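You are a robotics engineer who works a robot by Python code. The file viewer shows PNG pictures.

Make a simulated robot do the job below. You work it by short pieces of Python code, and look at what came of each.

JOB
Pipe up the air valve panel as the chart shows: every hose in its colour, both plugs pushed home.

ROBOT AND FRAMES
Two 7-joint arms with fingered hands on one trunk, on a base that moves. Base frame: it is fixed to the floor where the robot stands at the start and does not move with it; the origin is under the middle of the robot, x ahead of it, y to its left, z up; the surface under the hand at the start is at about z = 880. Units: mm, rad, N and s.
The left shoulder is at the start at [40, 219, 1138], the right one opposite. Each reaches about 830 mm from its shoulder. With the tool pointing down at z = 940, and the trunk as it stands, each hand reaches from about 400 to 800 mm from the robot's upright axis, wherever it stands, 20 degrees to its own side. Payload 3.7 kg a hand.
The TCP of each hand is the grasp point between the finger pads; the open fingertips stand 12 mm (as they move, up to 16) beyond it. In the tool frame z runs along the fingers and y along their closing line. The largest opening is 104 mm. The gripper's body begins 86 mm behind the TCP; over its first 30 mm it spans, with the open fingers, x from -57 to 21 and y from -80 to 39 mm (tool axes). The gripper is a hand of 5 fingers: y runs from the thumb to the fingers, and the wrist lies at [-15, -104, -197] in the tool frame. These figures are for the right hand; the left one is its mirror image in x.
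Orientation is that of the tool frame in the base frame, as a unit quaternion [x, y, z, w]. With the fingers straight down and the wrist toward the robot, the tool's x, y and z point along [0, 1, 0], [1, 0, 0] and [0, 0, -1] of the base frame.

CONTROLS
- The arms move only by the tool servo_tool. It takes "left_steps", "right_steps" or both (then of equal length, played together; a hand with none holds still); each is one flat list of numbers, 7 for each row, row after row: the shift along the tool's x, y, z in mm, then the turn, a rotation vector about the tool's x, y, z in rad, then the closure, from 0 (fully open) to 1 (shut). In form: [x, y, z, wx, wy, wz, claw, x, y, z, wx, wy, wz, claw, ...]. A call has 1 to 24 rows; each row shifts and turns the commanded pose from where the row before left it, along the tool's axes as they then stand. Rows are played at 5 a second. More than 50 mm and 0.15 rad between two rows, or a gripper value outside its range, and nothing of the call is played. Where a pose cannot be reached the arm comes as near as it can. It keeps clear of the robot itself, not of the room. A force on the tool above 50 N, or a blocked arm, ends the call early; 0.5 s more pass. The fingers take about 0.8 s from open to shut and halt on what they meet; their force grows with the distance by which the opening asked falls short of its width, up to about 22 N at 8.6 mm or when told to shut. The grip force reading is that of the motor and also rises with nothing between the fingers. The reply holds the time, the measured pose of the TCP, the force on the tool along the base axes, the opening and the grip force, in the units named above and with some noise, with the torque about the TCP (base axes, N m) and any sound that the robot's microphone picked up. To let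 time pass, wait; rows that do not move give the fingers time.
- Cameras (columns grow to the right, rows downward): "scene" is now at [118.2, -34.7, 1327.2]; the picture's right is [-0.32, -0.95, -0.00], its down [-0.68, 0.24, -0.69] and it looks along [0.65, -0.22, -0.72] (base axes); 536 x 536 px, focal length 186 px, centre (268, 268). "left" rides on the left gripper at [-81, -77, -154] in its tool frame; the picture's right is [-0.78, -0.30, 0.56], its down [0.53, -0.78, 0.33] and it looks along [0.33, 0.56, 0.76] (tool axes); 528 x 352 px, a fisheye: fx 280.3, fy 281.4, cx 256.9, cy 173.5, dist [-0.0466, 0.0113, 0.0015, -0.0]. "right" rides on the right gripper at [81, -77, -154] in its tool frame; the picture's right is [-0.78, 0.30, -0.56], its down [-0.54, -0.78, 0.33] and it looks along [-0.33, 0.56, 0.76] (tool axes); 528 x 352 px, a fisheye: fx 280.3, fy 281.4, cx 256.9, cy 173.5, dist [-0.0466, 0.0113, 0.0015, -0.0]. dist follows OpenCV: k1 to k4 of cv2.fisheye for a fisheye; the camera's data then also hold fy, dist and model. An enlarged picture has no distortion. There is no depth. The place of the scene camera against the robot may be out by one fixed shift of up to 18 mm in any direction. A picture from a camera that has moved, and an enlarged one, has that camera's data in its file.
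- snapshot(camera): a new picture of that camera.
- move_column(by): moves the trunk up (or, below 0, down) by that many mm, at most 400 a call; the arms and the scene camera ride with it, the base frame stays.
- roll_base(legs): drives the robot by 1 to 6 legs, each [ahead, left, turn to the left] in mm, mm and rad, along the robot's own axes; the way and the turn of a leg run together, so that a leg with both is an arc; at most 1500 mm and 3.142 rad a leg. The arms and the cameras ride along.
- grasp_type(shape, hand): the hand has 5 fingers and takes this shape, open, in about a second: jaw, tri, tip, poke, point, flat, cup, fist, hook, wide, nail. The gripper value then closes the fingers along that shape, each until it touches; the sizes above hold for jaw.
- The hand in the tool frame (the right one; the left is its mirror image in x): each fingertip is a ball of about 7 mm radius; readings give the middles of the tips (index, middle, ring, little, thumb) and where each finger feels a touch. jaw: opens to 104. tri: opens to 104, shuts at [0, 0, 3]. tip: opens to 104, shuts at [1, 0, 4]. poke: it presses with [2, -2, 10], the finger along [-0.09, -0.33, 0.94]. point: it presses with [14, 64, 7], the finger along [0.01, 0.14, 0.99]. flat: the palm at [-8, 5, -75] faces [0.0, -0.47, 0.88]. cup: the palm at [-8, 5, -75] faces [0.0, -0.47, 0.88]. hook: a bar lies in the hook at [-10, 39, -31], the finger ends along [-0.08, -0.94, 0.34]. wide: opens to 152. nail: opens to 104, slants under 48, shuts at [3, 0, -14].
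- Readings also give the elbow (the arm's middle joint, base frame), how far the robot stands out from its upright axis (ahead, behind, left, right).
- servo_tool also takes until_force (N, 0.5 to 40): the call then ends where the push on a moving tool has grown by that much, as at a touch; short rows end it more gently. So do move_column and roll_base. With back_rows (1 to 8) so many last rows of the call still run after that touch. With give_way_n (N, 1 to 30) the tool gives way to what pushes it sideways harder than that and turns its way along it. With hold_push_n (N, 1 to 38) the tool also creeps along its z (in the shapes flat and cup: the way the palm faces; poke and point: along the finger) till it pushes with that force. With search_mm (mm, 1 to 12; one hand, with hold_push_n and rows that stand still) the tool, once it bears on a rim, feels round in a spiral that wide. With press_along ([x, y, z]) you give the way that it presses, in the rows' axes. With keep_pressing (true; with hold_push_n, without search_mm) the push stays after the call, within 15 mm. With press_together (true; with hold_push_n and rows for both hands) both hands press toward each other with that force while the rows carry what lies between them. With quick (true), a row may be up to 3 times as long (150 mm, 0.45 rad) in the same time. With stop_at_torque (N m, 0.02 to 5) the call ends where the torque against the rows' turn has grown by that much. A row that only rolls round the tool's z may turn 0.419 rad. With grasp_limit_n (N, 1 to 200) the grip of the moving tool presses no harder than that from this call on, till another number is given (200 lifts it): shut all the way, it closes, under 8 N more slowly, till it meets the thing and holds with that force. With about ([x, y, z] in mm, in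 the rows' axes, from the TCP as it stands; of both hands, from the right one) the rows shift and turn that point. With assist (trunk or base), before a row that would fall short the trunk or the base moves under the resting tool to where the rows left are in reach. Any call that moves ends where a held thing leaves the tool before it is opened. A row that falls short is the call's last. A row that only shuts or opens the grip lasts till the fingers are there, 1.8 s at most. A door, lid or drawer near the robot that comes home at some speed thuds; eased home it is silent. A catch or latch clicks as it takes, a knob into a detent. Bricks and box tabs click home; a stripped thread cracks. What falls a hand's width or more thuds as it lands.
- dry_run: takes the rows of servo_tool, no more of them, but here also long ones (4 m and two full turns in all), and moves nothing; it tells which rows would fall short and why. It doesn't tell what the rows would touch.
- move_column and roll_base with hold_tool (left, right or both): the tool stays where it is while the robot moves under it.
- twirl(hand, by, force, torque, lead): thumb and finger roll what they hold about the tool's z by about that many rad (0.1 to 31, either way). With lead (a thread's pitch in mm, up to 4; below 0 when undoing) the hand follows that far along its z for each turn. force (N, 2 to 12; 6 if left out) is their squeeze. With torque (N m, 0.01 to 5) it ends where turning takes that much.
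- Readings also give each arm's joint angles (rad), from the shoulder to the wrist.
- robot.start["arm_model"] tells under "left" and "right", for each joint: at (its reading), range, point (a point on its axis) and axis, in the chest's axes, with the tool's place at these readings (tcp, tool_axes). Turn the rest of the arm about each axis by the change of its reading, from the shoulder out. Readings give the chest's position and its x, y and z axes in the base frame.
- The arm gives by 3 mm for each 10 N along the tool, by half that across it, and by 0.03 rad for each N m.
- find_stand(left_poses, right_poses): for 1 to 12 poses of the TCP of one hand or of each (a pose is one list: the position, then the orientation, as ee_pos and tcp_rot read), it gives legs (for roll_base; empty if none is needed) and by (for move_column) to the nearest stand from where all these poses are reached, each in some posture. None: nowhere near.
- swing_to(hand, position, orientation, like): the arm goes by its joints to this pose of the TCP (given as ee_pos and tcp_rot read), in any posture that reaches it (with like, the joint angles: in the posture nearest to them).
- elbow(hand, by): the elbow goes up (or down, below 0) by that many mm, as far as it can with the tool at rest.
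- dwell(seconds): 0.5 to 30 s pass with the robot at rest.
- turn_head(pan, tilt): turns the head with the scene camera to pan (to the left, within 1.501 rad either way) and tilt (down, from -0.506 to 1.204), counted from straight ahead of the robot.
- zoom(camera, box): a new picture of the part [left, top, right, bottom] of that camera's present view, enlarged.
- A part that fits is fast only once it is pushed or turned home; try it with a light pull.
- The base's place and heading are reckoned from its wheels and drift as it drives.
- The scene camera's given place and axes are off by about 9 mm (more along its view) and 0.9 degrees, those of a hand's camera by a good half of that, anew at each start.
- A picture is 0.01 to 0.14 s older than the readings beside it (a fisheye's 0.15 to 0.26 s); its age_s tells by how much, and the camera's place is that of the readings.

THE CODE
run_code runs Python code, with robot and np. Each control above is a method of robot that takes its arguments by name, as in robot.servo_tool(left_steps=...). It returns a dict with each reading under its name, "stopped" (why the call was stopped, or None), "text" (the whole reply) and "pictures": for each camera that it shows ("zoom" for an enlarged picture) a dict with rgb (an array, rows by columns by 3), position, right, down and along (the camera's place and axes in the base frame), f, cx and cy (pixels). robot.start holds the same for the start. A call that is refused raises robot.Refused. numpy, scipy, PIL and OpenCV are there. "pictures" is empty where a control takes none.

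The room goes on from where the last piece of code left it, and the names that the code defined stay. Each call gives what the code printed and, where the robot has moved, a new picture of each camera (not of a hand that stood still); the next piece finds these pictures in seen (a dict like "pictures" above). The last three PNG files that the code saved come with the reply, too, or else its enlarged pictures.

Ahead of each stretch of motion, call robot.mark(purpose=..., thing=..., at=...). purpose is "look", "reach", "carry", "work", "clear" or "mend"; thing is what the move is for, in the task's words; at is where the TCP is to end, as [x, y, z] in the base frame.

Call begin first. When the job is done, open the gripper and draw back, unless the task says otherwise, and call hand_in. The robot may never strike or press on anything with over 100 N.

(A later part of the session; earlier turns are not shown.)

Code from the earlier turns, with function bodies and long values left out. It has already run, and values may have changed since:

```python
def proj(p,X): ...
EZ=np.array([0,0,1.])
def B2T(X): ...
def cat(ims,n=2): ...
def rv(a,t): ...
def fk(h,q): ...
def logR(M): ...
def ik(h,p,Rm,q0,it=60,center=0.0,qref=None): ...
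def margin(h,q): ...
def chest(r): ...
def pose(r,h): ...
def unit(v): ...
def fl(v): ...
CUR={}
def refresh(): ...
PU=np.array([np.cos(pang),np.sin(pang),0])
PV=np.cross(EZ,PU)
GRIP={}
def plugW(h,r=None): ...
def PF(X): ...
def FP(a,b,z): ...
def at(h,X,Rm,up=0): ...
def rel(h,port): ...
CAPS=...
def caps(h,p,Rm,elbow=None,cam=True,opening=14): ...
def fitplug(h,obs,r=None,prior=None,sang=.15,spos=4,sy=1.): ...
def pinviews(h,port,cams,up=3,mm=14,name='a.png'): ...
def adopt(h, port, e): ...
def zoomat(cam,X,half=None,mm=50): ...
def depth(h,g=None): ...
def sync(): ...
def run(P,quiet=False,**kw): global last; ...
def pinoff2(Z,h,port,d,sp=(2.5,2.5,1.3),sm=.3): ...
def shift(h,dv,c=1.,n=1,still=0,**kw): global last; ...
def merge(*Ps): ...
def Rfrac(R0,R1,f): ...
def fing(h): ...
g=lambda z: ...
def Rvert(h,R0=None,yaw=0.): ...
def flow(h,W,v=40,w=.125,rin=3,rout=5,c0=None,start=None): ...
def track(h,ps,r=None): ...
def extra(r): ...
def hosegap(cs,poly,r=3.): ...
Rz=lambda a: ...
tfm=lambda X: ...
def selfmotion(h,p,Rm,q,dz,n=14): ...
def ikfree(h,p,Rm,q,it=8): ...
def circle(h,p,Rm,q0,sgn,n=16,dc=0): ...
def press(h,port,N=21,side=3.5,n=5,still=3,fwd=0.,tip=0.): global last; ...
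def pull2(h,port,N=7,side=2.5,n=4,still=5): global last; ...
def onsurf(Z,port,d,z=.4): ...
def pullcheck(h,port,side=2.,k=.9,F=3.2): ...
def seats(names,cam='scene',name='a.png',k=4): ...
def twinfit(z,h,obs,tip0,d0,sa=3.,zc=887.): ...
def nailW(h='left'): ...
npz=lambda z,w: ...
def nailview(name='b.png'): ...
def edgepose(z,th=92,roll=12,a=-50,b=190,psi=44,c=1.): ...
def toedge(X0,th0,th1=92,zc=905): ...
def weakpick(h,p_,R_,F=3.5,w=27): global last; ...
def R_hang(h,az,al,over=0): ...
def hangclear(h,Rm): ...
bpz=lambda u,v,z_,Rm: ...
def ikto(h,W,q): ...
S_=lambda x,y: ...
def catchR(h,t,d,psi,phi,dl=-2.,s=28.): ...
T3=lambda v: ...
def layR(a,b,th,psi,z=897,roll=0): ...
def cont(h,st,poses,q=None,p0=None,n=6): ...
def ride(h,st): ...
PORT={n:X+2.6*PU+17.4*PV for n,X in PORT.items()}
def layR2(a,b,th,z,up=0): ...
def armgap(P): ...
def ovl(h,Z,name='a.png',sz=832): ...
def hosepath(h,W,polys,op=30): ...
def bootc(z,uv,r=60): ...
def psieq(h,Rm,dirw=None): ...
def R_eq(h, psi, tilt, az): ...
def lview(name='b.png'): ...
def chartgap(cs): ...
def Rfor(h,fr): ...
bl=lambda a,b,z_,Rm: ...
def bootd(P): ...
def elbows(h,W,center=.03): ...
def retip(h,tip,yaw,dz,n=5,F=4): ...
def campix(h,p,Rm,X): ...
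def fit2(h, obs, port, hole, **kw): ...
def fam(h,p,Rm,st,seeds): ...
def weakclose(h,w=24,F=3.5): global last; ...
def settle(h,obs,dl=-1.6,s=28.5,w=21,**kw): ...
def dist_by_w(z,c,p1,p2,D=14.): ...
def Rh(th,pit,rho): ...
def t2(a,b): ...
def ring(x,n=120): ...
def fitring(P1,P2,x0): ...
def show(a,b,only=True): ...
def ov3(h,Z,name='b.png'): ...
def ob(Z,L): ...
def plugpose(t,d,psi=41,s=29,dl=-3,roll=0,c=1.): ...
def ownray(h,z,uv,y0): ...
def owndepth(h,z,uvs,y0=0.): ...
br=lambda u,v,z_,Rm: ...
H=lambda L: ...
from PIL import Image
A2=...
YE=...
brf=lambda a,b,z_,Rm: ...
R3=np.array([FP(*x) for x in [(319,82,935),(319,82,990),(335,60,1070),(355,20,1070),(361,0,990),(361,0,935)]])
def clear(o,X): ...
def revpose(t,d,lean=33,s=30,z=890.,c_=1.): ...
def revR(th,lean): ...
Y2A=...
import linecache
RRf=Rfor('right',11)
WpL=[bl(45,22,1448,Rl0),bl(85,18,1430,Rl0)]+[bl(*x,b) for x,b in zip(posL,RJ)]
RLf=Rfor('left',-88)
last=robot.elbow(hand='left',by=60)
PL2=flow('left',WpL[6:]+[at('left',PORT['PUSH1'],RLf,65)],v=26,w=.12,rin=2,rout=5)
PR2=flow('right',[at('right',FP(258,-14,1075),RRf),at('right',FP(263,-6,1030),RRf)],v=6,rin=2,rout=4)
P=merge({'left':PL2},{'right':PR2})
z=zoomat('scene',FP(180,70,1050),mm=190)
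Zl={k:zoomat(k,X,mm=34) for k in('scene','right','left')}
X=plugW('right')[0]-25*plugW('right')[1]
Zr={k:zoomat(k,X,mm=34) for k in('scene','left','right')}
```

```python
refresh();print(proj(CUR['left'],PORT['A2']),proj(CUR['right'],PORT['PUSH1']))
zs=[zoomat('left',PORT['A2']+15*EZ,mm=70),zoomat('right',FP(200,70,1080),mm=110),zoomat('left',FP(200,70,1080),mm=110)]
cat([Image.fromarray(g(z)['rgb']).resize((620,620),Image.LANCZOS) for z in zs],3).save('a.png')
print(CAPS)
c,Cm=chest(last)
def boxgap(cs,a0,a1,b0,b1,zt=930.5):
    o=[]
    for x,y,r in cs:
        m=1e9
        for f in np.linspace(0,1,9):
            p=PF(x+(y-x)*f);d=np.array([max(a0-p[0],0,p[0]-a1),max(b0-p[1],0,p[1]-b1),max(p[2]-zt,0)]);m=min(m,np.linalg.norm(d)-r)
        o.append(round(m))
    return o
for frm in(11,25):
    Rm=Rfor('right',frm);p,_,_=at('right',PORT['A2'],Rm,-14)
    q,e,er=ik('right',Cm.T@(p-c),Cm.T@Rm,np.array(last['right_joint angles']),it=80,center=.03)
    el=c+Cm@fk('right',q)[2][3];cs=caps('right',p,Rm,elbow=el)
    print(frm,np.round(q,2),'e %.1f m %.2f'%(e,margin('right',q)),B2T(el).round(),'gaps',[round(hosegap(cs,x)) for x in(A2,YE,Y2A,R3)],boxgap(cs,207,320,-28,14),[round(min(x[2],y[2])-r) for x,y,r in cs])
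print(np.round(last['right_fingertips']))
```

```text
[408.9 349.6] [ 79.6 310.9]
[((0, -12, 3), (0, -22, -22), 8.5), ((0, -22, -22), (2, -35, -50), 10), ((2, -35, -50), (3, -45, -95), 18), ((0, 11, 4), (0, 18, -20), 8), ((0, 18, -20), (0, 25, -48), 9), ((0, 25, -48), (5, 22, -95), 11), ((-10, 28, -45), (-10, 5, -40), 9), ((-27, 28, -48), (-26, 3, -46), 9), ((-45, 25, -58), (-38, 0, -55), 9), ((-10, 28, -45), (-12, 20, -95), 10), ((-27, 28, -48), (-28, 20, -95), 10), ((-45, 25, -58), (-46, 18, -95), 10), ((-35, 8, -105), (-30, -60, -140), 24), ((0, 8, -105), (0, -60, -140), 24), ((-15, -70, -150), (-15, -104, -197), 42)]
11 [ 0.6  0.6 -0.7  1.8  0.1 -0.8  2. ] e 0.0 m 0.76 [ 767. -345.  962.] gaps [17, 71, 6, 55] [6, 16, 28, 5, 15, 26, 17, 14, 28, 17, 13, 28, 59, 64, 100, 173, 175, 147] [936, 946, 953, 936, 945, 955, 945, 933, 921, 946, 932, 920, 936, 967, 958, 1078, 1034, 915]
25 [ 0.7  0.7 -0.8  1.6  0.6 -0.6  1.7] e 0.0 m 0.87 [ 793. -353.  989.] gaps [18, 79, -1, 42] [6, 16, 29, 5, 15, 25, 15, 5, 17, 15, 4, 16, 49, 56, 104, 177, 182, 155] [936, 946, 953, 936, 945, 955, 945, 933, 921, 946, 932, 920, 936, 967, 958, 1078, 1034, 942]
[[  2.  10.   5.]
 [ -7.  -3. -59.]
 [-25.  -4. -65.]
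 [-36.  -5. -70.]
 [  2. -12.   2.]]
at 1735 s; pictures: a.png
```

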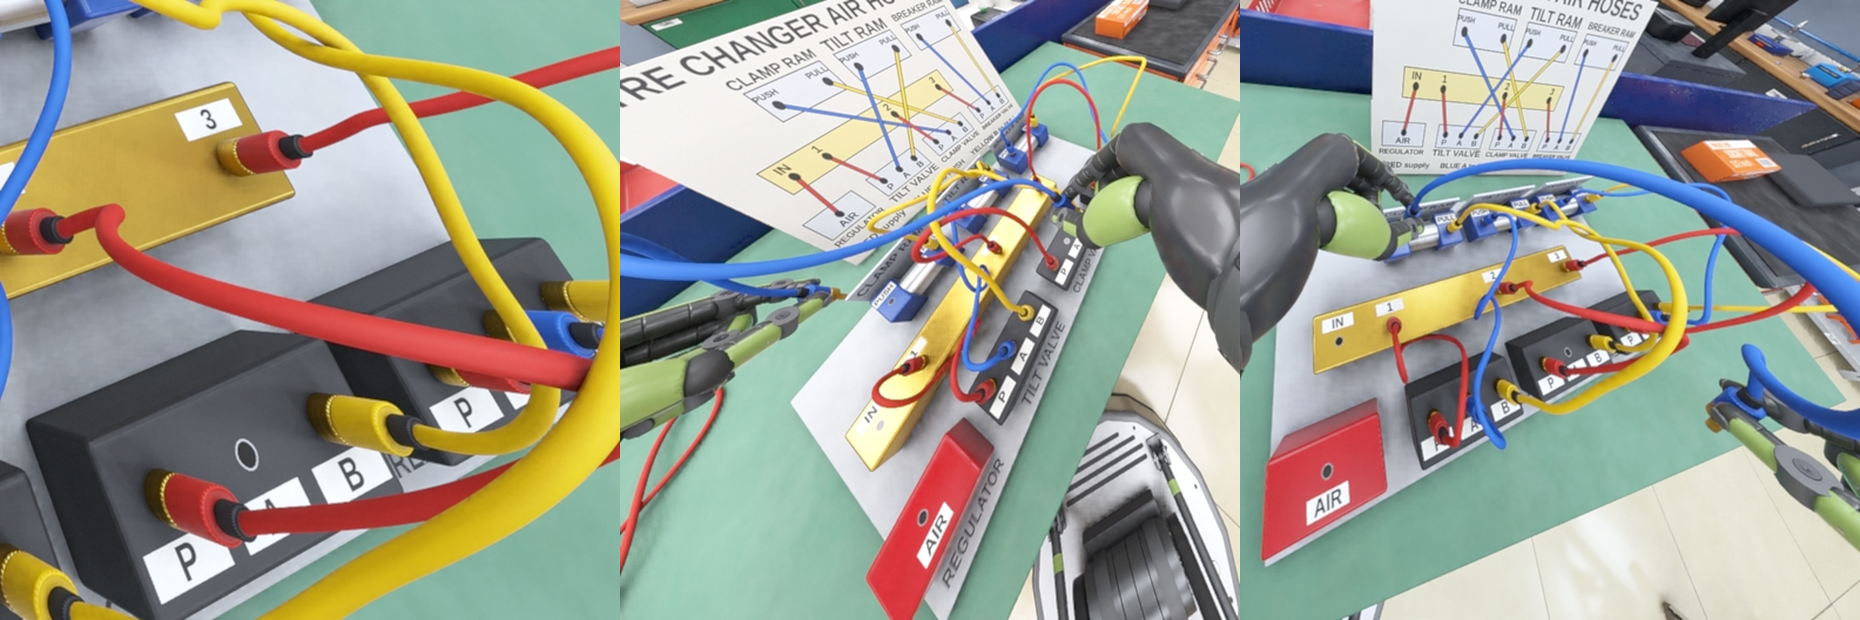

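```python
h='right';pp,RR=pose(last,h);R2=Rvert(h);print(PF(plugW(h)[0]),np.degrees(np.linalg.norm(logR(RR.T@R2))))
W=flow(h,[at(h,PORT['A2']-12*PV,Rfrac(RR,R2,.3),55),at(h,PORT['A2']-2*PV,R2,12)],v=10,w=.06,rin=2,rout=3);track(h,W);hosepath(h,W[::2],[A2,Y2A,R3],op=14)
robot.mark(purpose='carry',thing='blue plug for clamp valve A',at=fl(W[-1][0]))
run({h:W});fing(h);fing('left');rel(h,'A2')
X=plugW(h)[0]-25*plugW(h)[1];Zr={k:zoomat(k,X,mm=34) for k in('left','scene','right')};ov3(h,Zr,'b.png')
z=zoomat('scene',FP(180,70,1050),mm=190);Image.fromarray(z['rgb']).resize((1000,1000),Image.LANCZOS).save('a.png')
```

```text
[ 264.   -20.2 1035. ] 25.373889904379805
  track right end [ 0.66  0.61 -0.77  1.8   0.17 -0.85  2.07] min margin 0.53 maxerr 0.0 elbow over table z 9999
[[  33   26   20   19   18   18   18]
 [  36   24   14   10    7    7    7]
 [  64   62   59   58   56   56   56]
 [1031 1018 1004  986  966  946  938]]
   right err [ 0.5 -1.4  0.2] rot 0.007
  right tips [0.9, 9.6, 3.8]  [-0.3, -12.5, 1.8] touch [[0.3, 6.0, 4.2], None, None, None, [0.2, -7.9, 2.9]] w 6.9 ff 21.4 F [0.4, 0.2, 0.4]
  left tips [-0.8, 11.7, 3.9]  [-0.3, -11.4, 2.3] touch [[-0.7, 7.5, 3.6], None, None, None, [-1.8, -6.1, 2.9]] w 8.3 ff 21.6 F [0.1, 0.1, -0.2]
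   right A2 pin [ 0.4 -3.5 12.2] tilt -0.3 -0.1 F [0.4 0.2 0.4]
at 1738 s; pictures: scene, right, b.png, a.png
```

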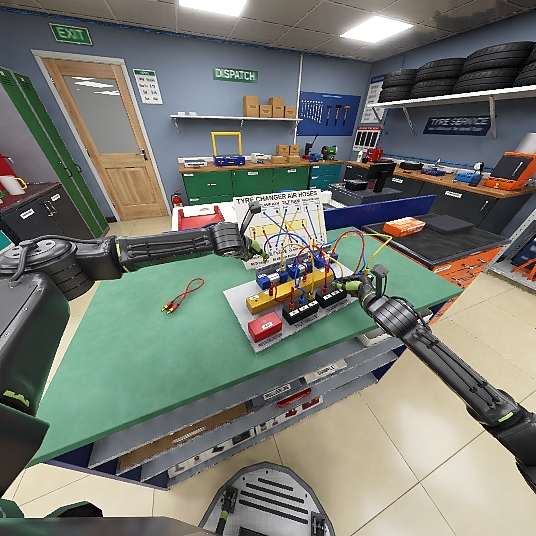

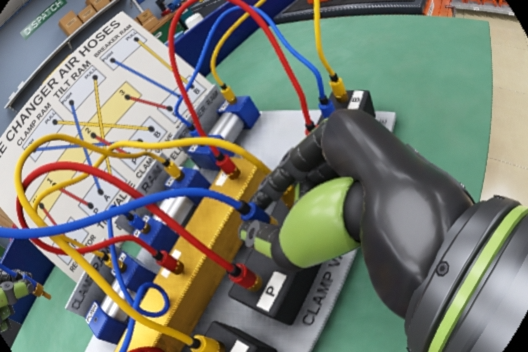

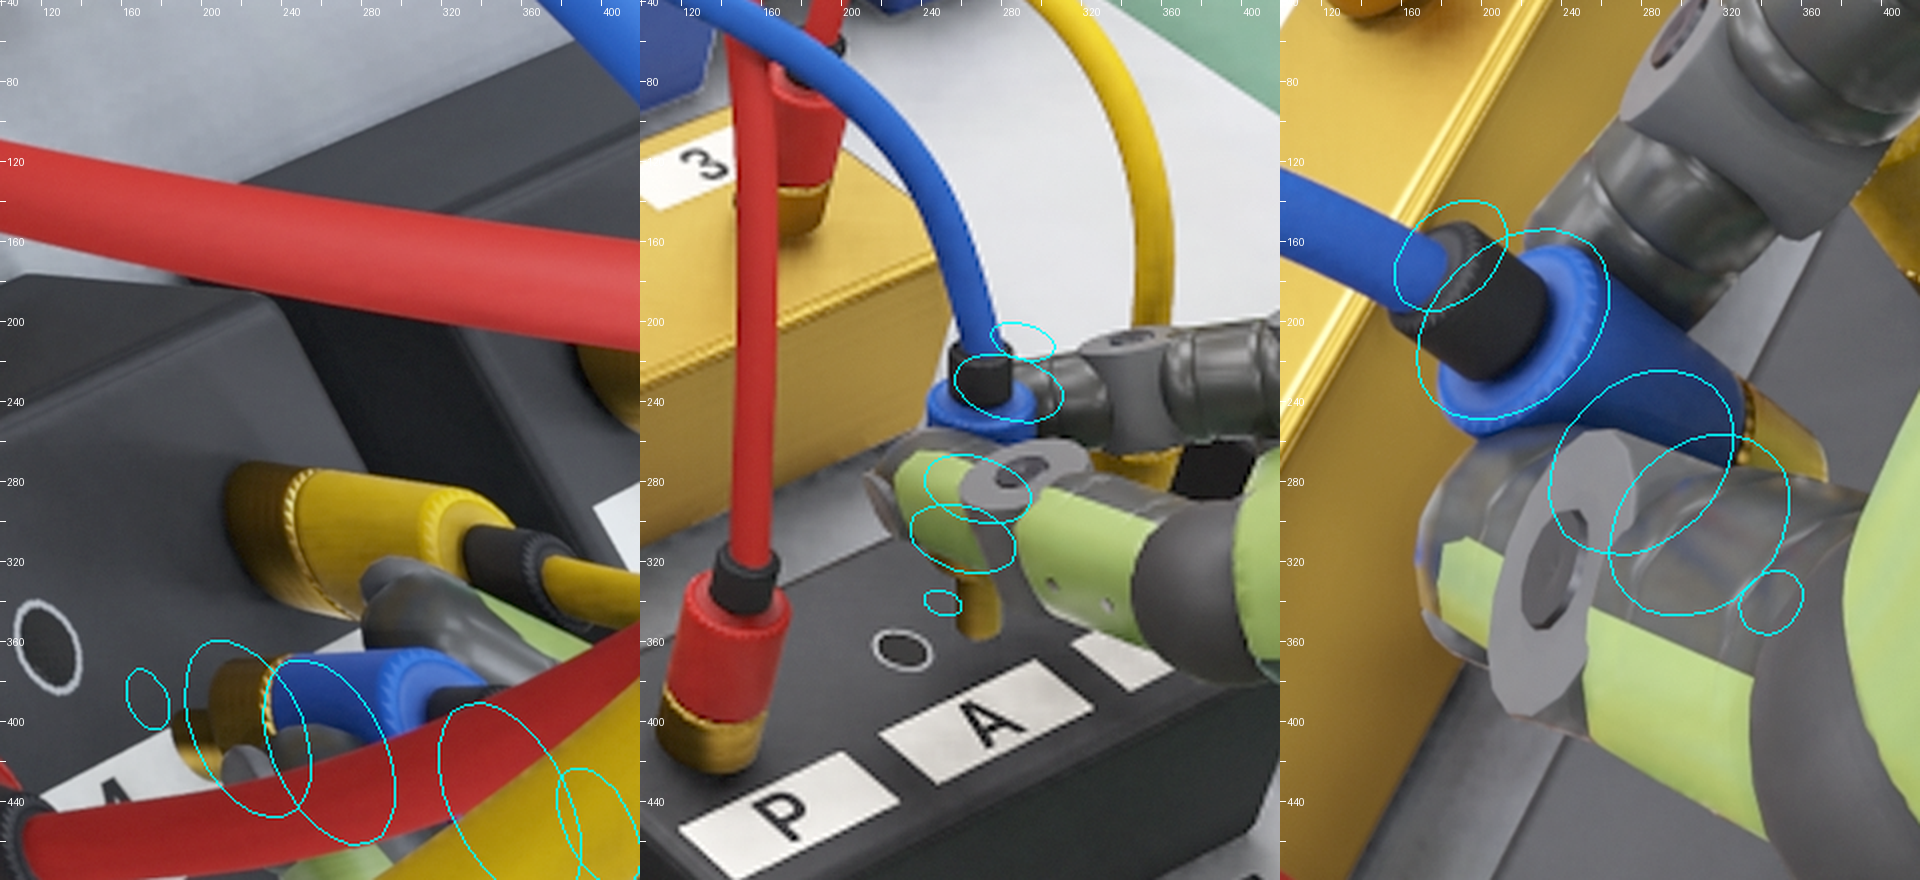

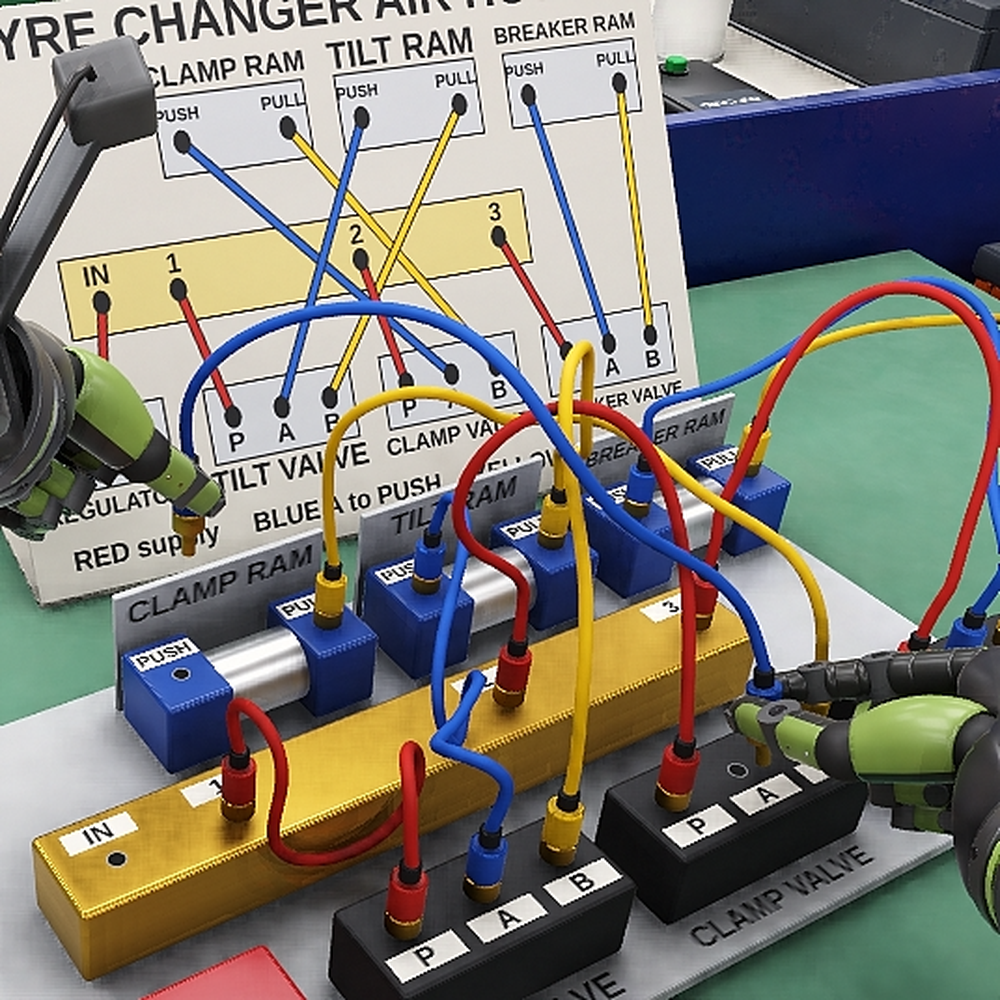

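```python
fit2(h,[(Zr['left'],'left',0,(176,411)),(Zr['scene'],'scene',0,(269,353)),(Zr['scene'],'scene',47,(270,215)),(Zr['right'],'right',47,(180,178)),(Zr['right'],'right',40,(218,210))],'A2',{'left':(104,363),'scene':(231,364.5)},sy=2,spos=4,sang=.5)
ov3(h,Zr,'b.png')
```

```text
right tip [-30.8  -0.9  10.4] centre [-1.8 -3.8  3.1] y0 -1.2 psi 75.8 side 5.5 res/sigma [-1.3  0.1  1.4 -0.5  1.1 -0.8 -0.9  0.9 -1.1  0.2]
   right depth offset -1.3 (+ is outward), grip 31.8 from tip, y -3.9
   right A2 pin [ 4.1 -8.   9.4] tilt 5.9 -10.6 F [0.4 0.2 0.4]
at 1738 s; pictures: b.png
```

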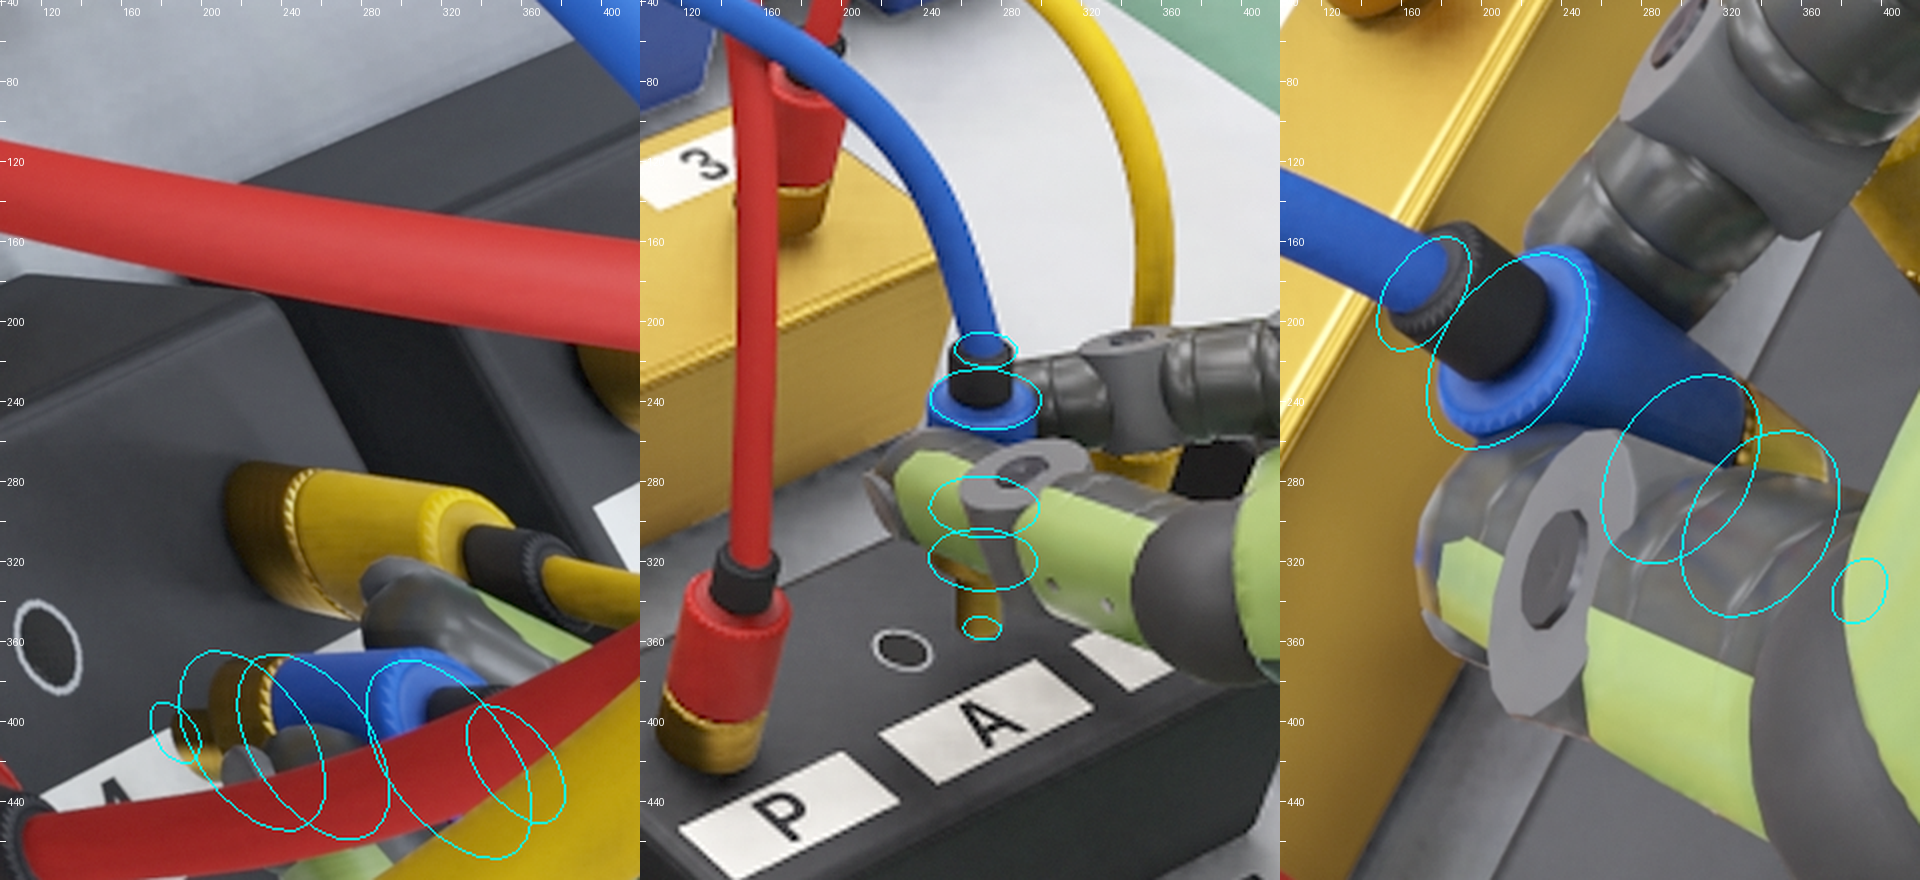

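```python
pp,RR=pose(last,h);dw=RR@GRIP[h][1];yv=RR[:,1];n_=unit(np.cross(EZ,yv));n_*=np.sign(n_@PV)
dt=unit(-EZ+n_*(dw@n_)*.85);ax=np.cross(dw,dt);R2=rv(unit(ax),np.arcsin(np.linalg.norm(ax)))@RR
W=flow(h,[at(h,PORT['A2'],R2,3.5)],v=5,w=.05,rin=1,rout=2);track(h,W);pH=at(h,PORT['A2'],R2,-14);cs=caps(h,pH[0]-6*PV,R2);print(boxgap(cs,207,320,-28,14));hosepath(h,W+[pH],[A2,Y2A,R3],op=14)
robot.mark(purpose='carry',thing='blue plug for clamp valve A',at=fl(W[-1][0]))
run({h:W});rel(h,'A2');fing(h)
Zp=pinviews('right','A2',('left','scene'),up=3)
X=plugW(h)[0]-25*plugW(h)[1];Zr={k:zoomat(k,X,mm=34) for k in('left','scene','right')};ov3(h,Zr,'b.png')
```

```text
track right end [ 0.66  0.59 -0.76  1.78  0.2  -0.84  2.09] min margin 0.71 maxerr 0.0 elbow over table z 9999
[10, 19, 32, 7, 15, 26, 18, 15, 30, 17, 14, 29, 61, 65, 104, 179, 181]
[[ 18  17  16  15  15]
 [  6   5   4   4   4]
 [ 55  54  54  53  53]
 [936 933 930 928 919]]
   right err [-0.2  0.1 -0.1] rot 0.006
   right A2 pin [-0.1 -0.   3.4] tilt 2.3 -9.7 F [-0.1 -0.9 -0.5]
  right tips [0.9, 9.6, 3.8]  [-0.3, -12.5, 1.8] touch [[0.7, 6.0, 4.2], None, None, None, [0.2, -8.2, 2.8]] w 6.9 ff 22.2 F [-0.2, -0.9, -0.5]
at 1739 s; pictures: scene, right, a.png, b.png
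```

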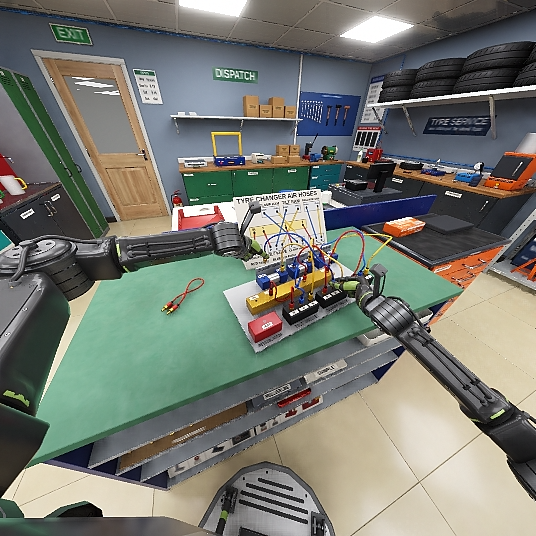

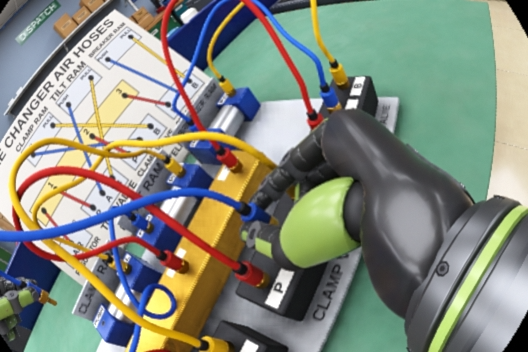

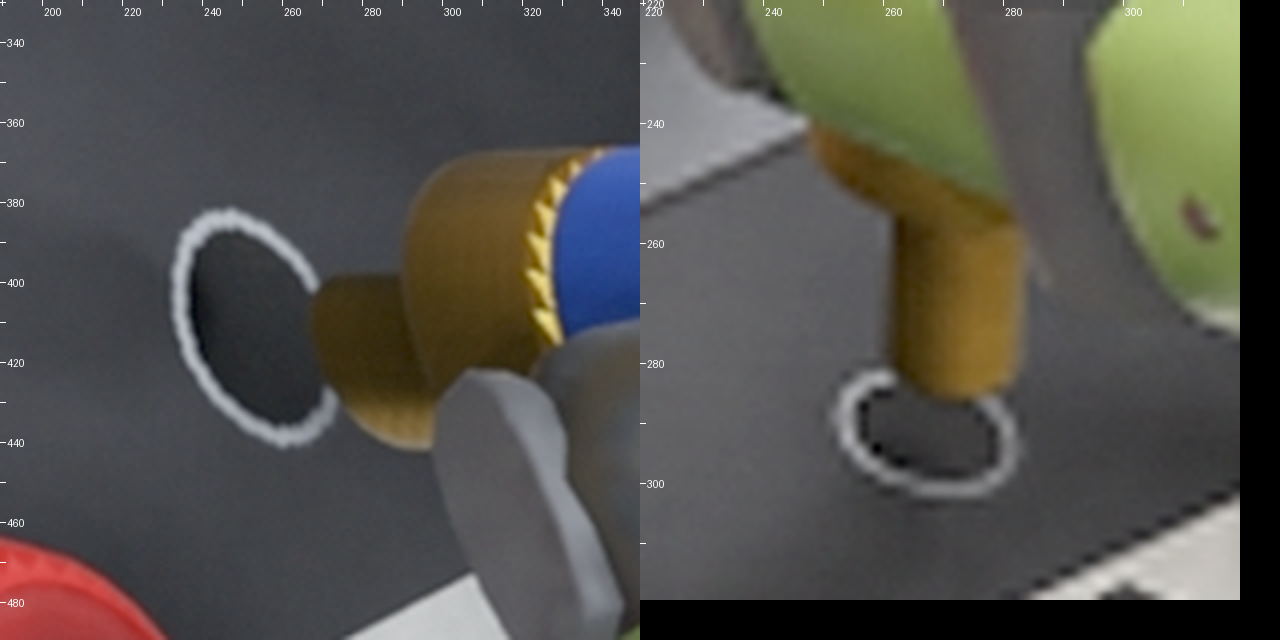

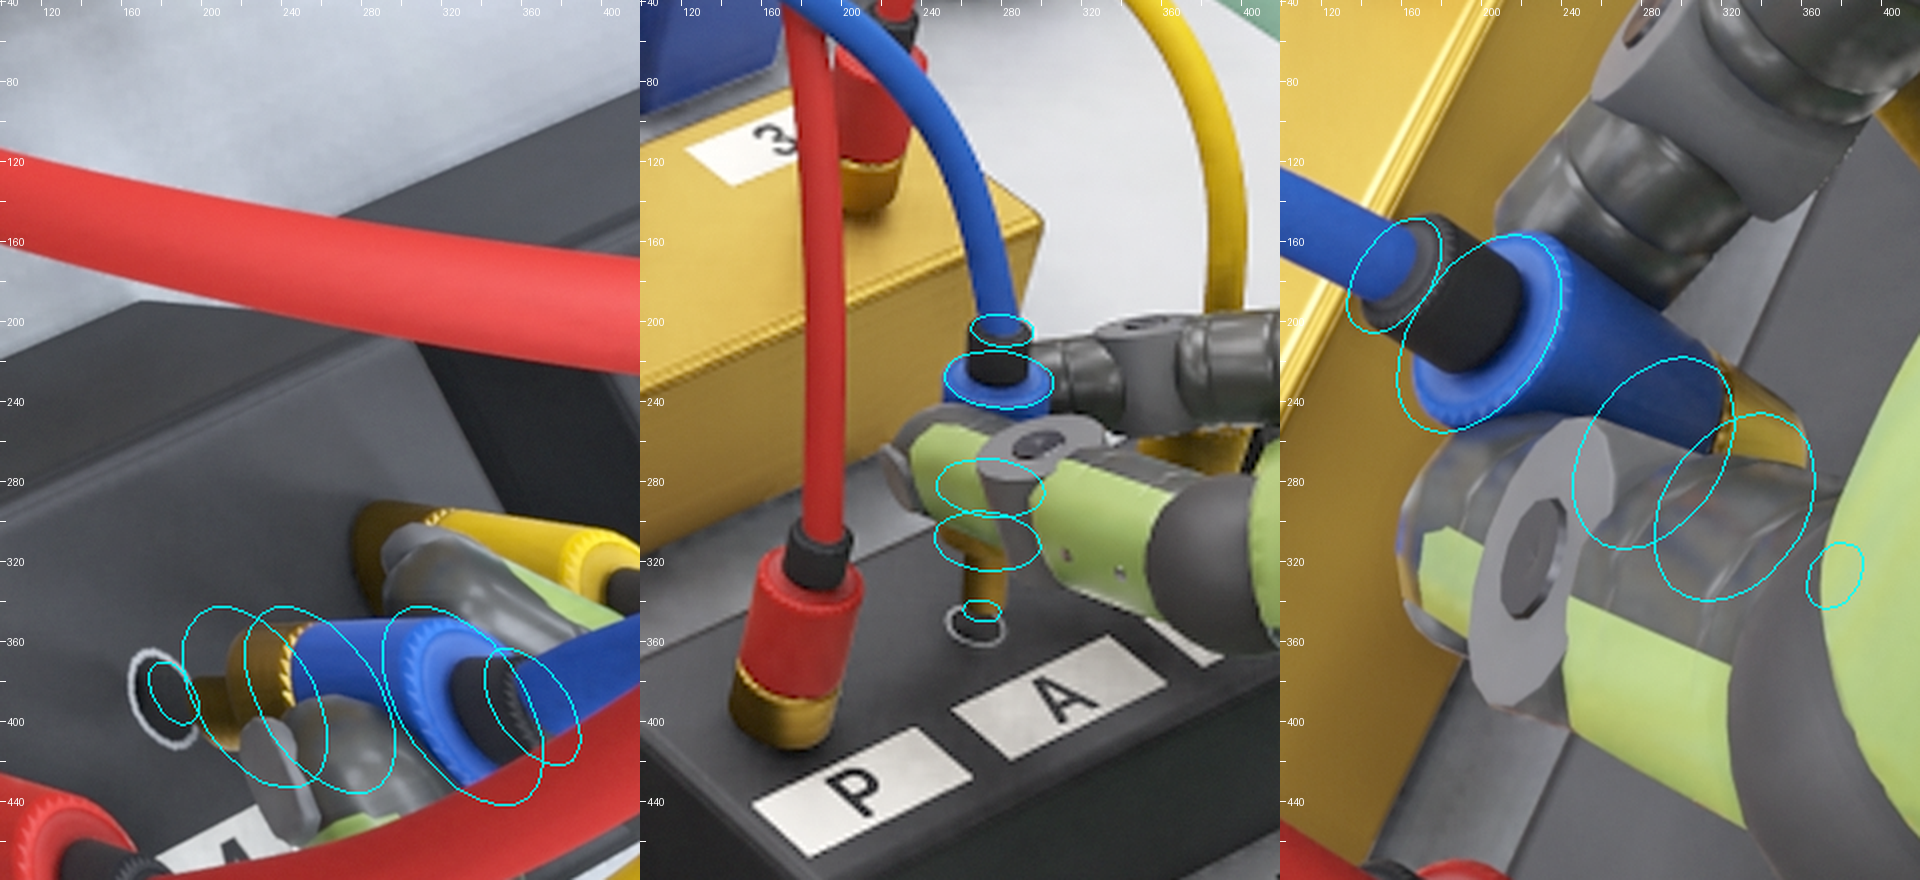

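```python
e=pinoff2(Zp,h,'A2',{'left':((283,420),(253.5,411.5)),'scene':((271.7,280),(267.5,291.3))},sp=(2.5,2.5,2.5));adopt(h,'A2',e)
robot.mark(purpose='work',thing='blue plug into clamp valve A',at=fl(pose(last,h)[0]-17*EZ))
shift(h,-.95*(e[0]*PU+e[1]*PV)-max(0,e[2]-2.3)*EZ,n=1,still=1);rel(h,'A2')
Zp=pinviews('right','A2',('left','scene'),up=2)
```

```text
pin offset [-0.  -0.5  4.5] model [-0.1 -0.   3.4] res/sig [ 0.  -0.2  0.4 -1.8  0.6  1.1 -0.9] sd [0.4 0.2 0.4]
   right A2 pin [-0.   1.6  1.3] tilt 2.5 -9.8 F [-0.1 -0.   0.5]
at 1741 s; pictures: scene, a.png
```

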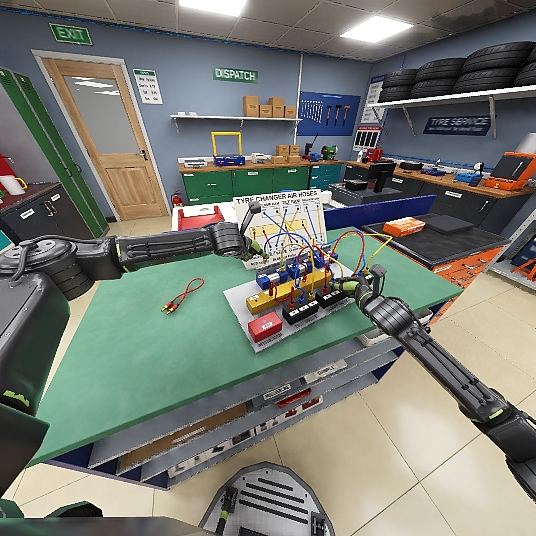

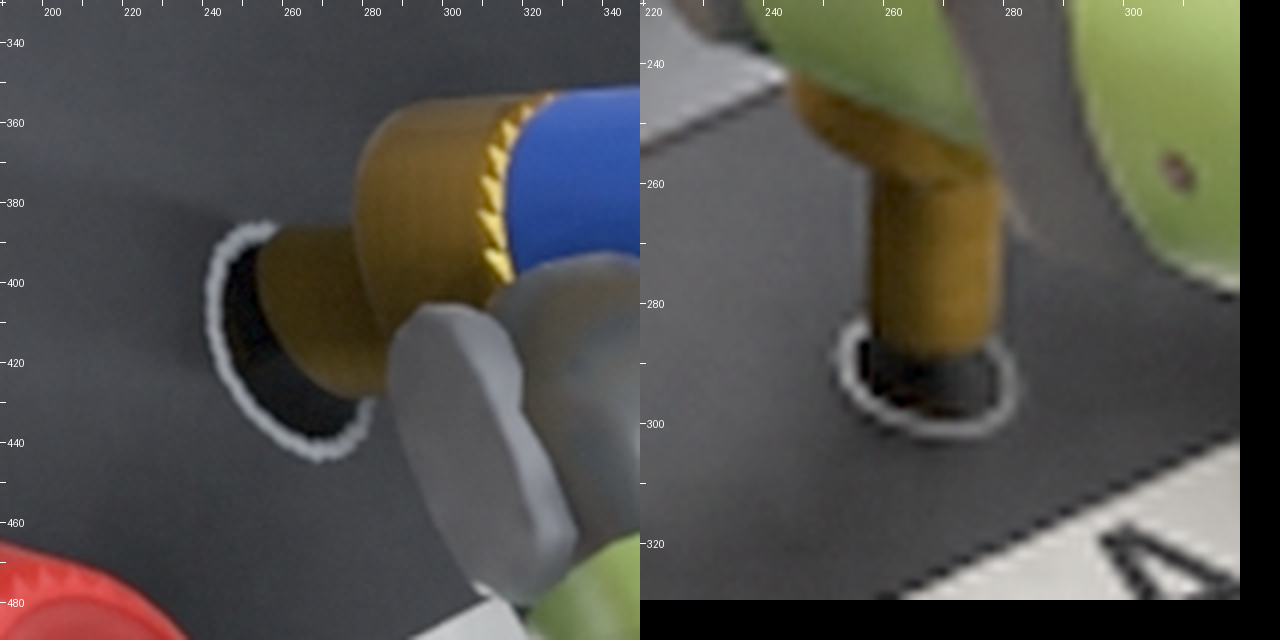

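```python
e=pinoff2(Zp,h,'A2',{'left':((270,408),(261.5,414.5)),'scene':((268.3,282.5),(267.3,291.5))},sp=(2.5,2.5,2.5));adopt(h,'A2',e)
shift(h,-.8*(e[0]*PU+e[1]*PV)-.3*EZ,n=1,still=0);shift(h,-9*EZ-1.2*PV,n=4,until_force=3);rel(h,'A2');fing(h);Zp=pinviews('right','A2',('left','scene'),up=0)
```

```text
pin offset [0.8 1.1 1.4] model [-0.   1.6  1.3] res/sig [ 0.3 -0.2  0.   0.3 -0.1 -0.2  0.1] sd [0.4 0.2 0.4]
  >> ["stopped in row 4 (right hand): the force on the tool changed by as much as was asked; the commanded pose now lies on the row's line, as far along as the tool got"]
   right A2 pin [ 0.1  0.9 -0.8] tilt 2.4 -9.7 F [0.5 0.  0.9]
  right tips [0.9, 9.6, 3.8]  [2.1, -12.4, 1.8] touch [[1.8, 5.1, 4.7], None, None, None, [2.6, -7.3, 2.9]] w 7.0 ff 22.7 F [0.5, 0.0, 0.9]
at 1749 s; pictures: scene, a.png
```

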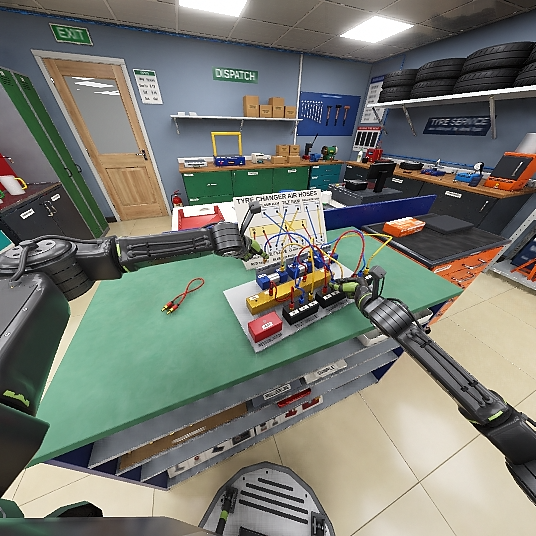

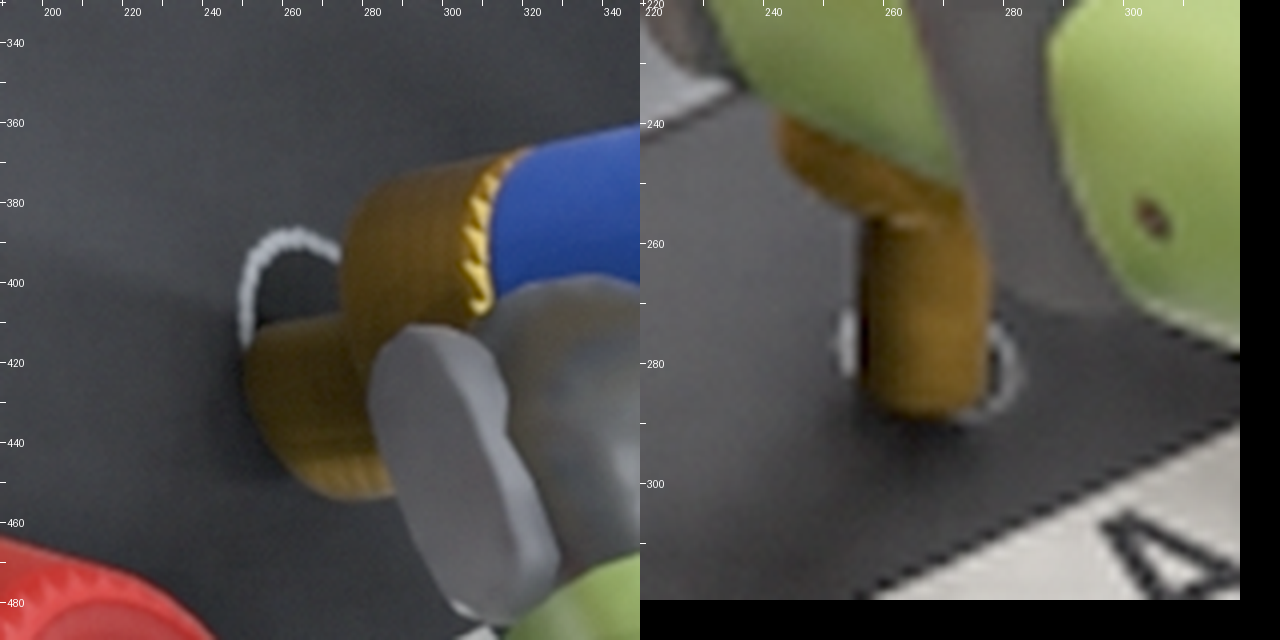

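```python
e=pinoff2(Zp,h,'A2',{'left':((266.5,432),(268,416)),'scene':((266.5,283),(267.5,279.5))},sp=(3,3,1.5))
X=plugW(h)[0]-25*plugW(h)[1];Zr={k:zoomat(k,X,mm=34) for k in('left','scene','right')};ov3(h,Zr,'b.png');print(np.round(last['right_force'],1) if 'right_force' in last else '')
```

```text
pin offset [-2.1 -1.5  0. ] model [ 0.1  0.9 -0.8] res/sig [-0.7 -0.8  0.6  0.3 -0.4 -0.1  0.3] sd [0.4 0.2 0.4]
at 1749 s; pictures: b.png
```

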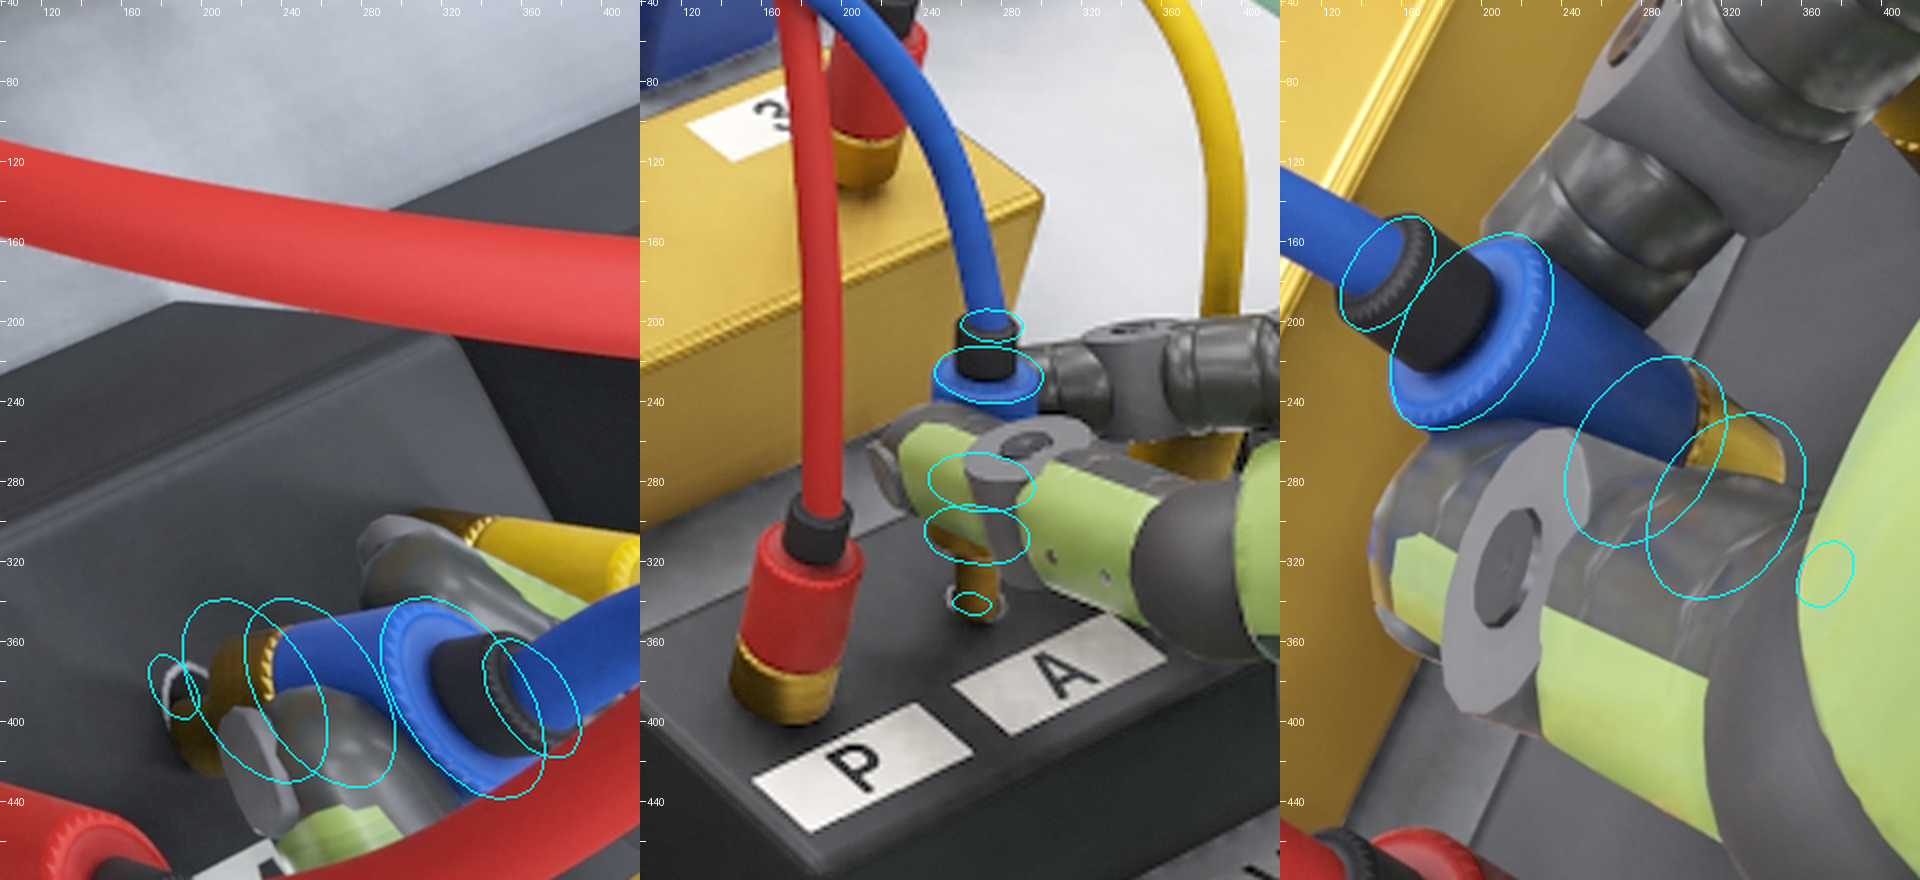

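```python
fit2(h,[(Zr['left'],'left',0,(195,406)),(Zr['left'],'left',47,(361,382)),(Zr['scene'],'scene',0,(268.5,345)),(Zr['scene'],'scene',47,(273,203)),(Zr['right'],'right',47,(152,175)),(Zr['right'],'right',40,(195,205))],'A2',{'left':(197,394),'scene':(268,341)},sy=2,spos=4,sang=.5);adopt(h,'A2',e);rel(h,'A2')
robot.mark(purpose='mend',thing='blue plug into clamp valve A',at=fl(pose(last,h)[0]+2*PU+1.5*PV))
shift(h,1.5*EZ+.9*PU+.6*PV,n=1);shift(h,1.1*PU+1.*PV,n=1,still=1);rel(h,'A2');Zp=pinviews('right','A2',('left','scene'),up=1)
```

```text
right tip [-30.8  -2.1   6.7] centre [-1.3 -3.7  1.6] y0 -1.3 psi 80.1 side 3.0 res/sigma [ 0.3 -0.8  0.9  0.4  0.1  1.6 -0.6 -1.3 -0.5  0.1 -0.9 -0.2]
   right depth offset -2.5 (+ is outward), grip 31.3 from tip, y -3.8
   right A2 pin [-1.2 -1.5 -0.4] tilt 0.9 -14.3 F [0.5 0.  0.9]
   right A2 pin [-2.1 -1.5  0. ] tilt 0.9 -14.3 F [0.5 0.  0.9]
   right A2 pin [-1.  -1.8  1.8] tilt 0.9 -14.4 F [ 0.3 -0.7  0. ]
at 1751 s; pictures: scene, a.png
```

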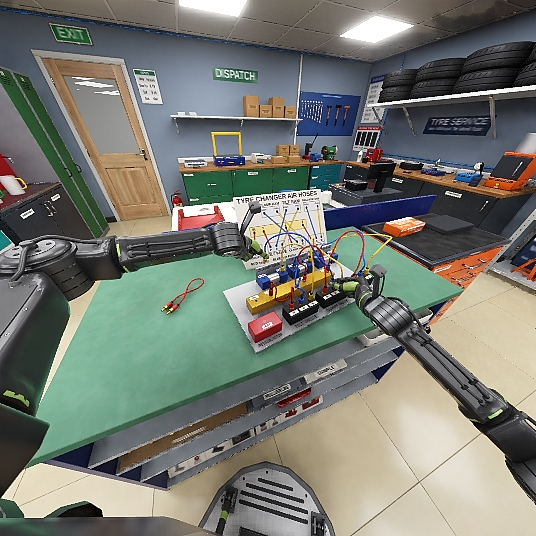

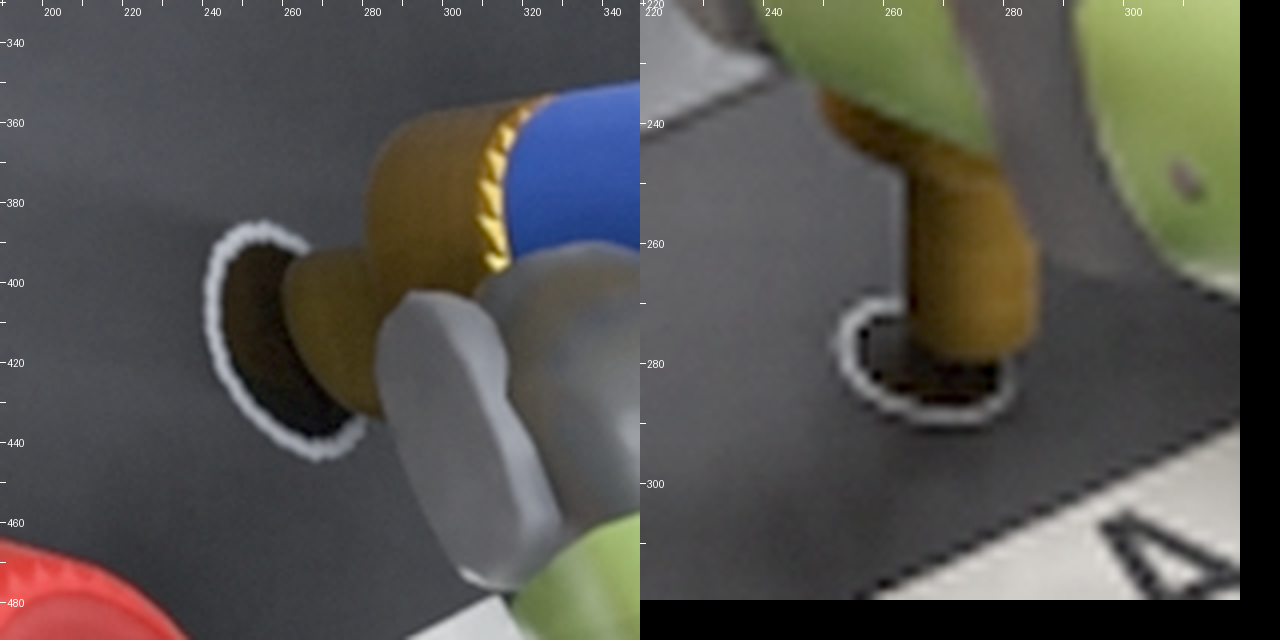

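```python
e=pinoff2(Zp,h,'A2',{'left':((276.5,413),(261,414.5)),'scene':((274.8,275),(267,279.5))},sp=(4,4,2.5)); adopt(h,'A2',e)
```

```text
pin offset [ 2.3 -0.4  0.3] model [-1.  -1.8  1.8] res/sig [ 0.8  0.4 -0.6 -0.1  0.2 -0.  -0.2] sd [0.5 0.2 0.5]
at 1751 s; pictures: none, as the robot has not moved
```

```python
adopt(h,'A2',np.array([1.9,-.55,.8]))
shift(h,-1.6*PU+.6*PV,n=2,still=2);rel(h,'A2');Zp=pinviews('right','A2',('left','scene'),up=1)
```

```text
right A2 pin [ 0.5 -0.2  1.2] tilt 0.9 -14.4 F [-0.5 -1.1  0.4]
at 1752 s; pictures: scene, a.png
```

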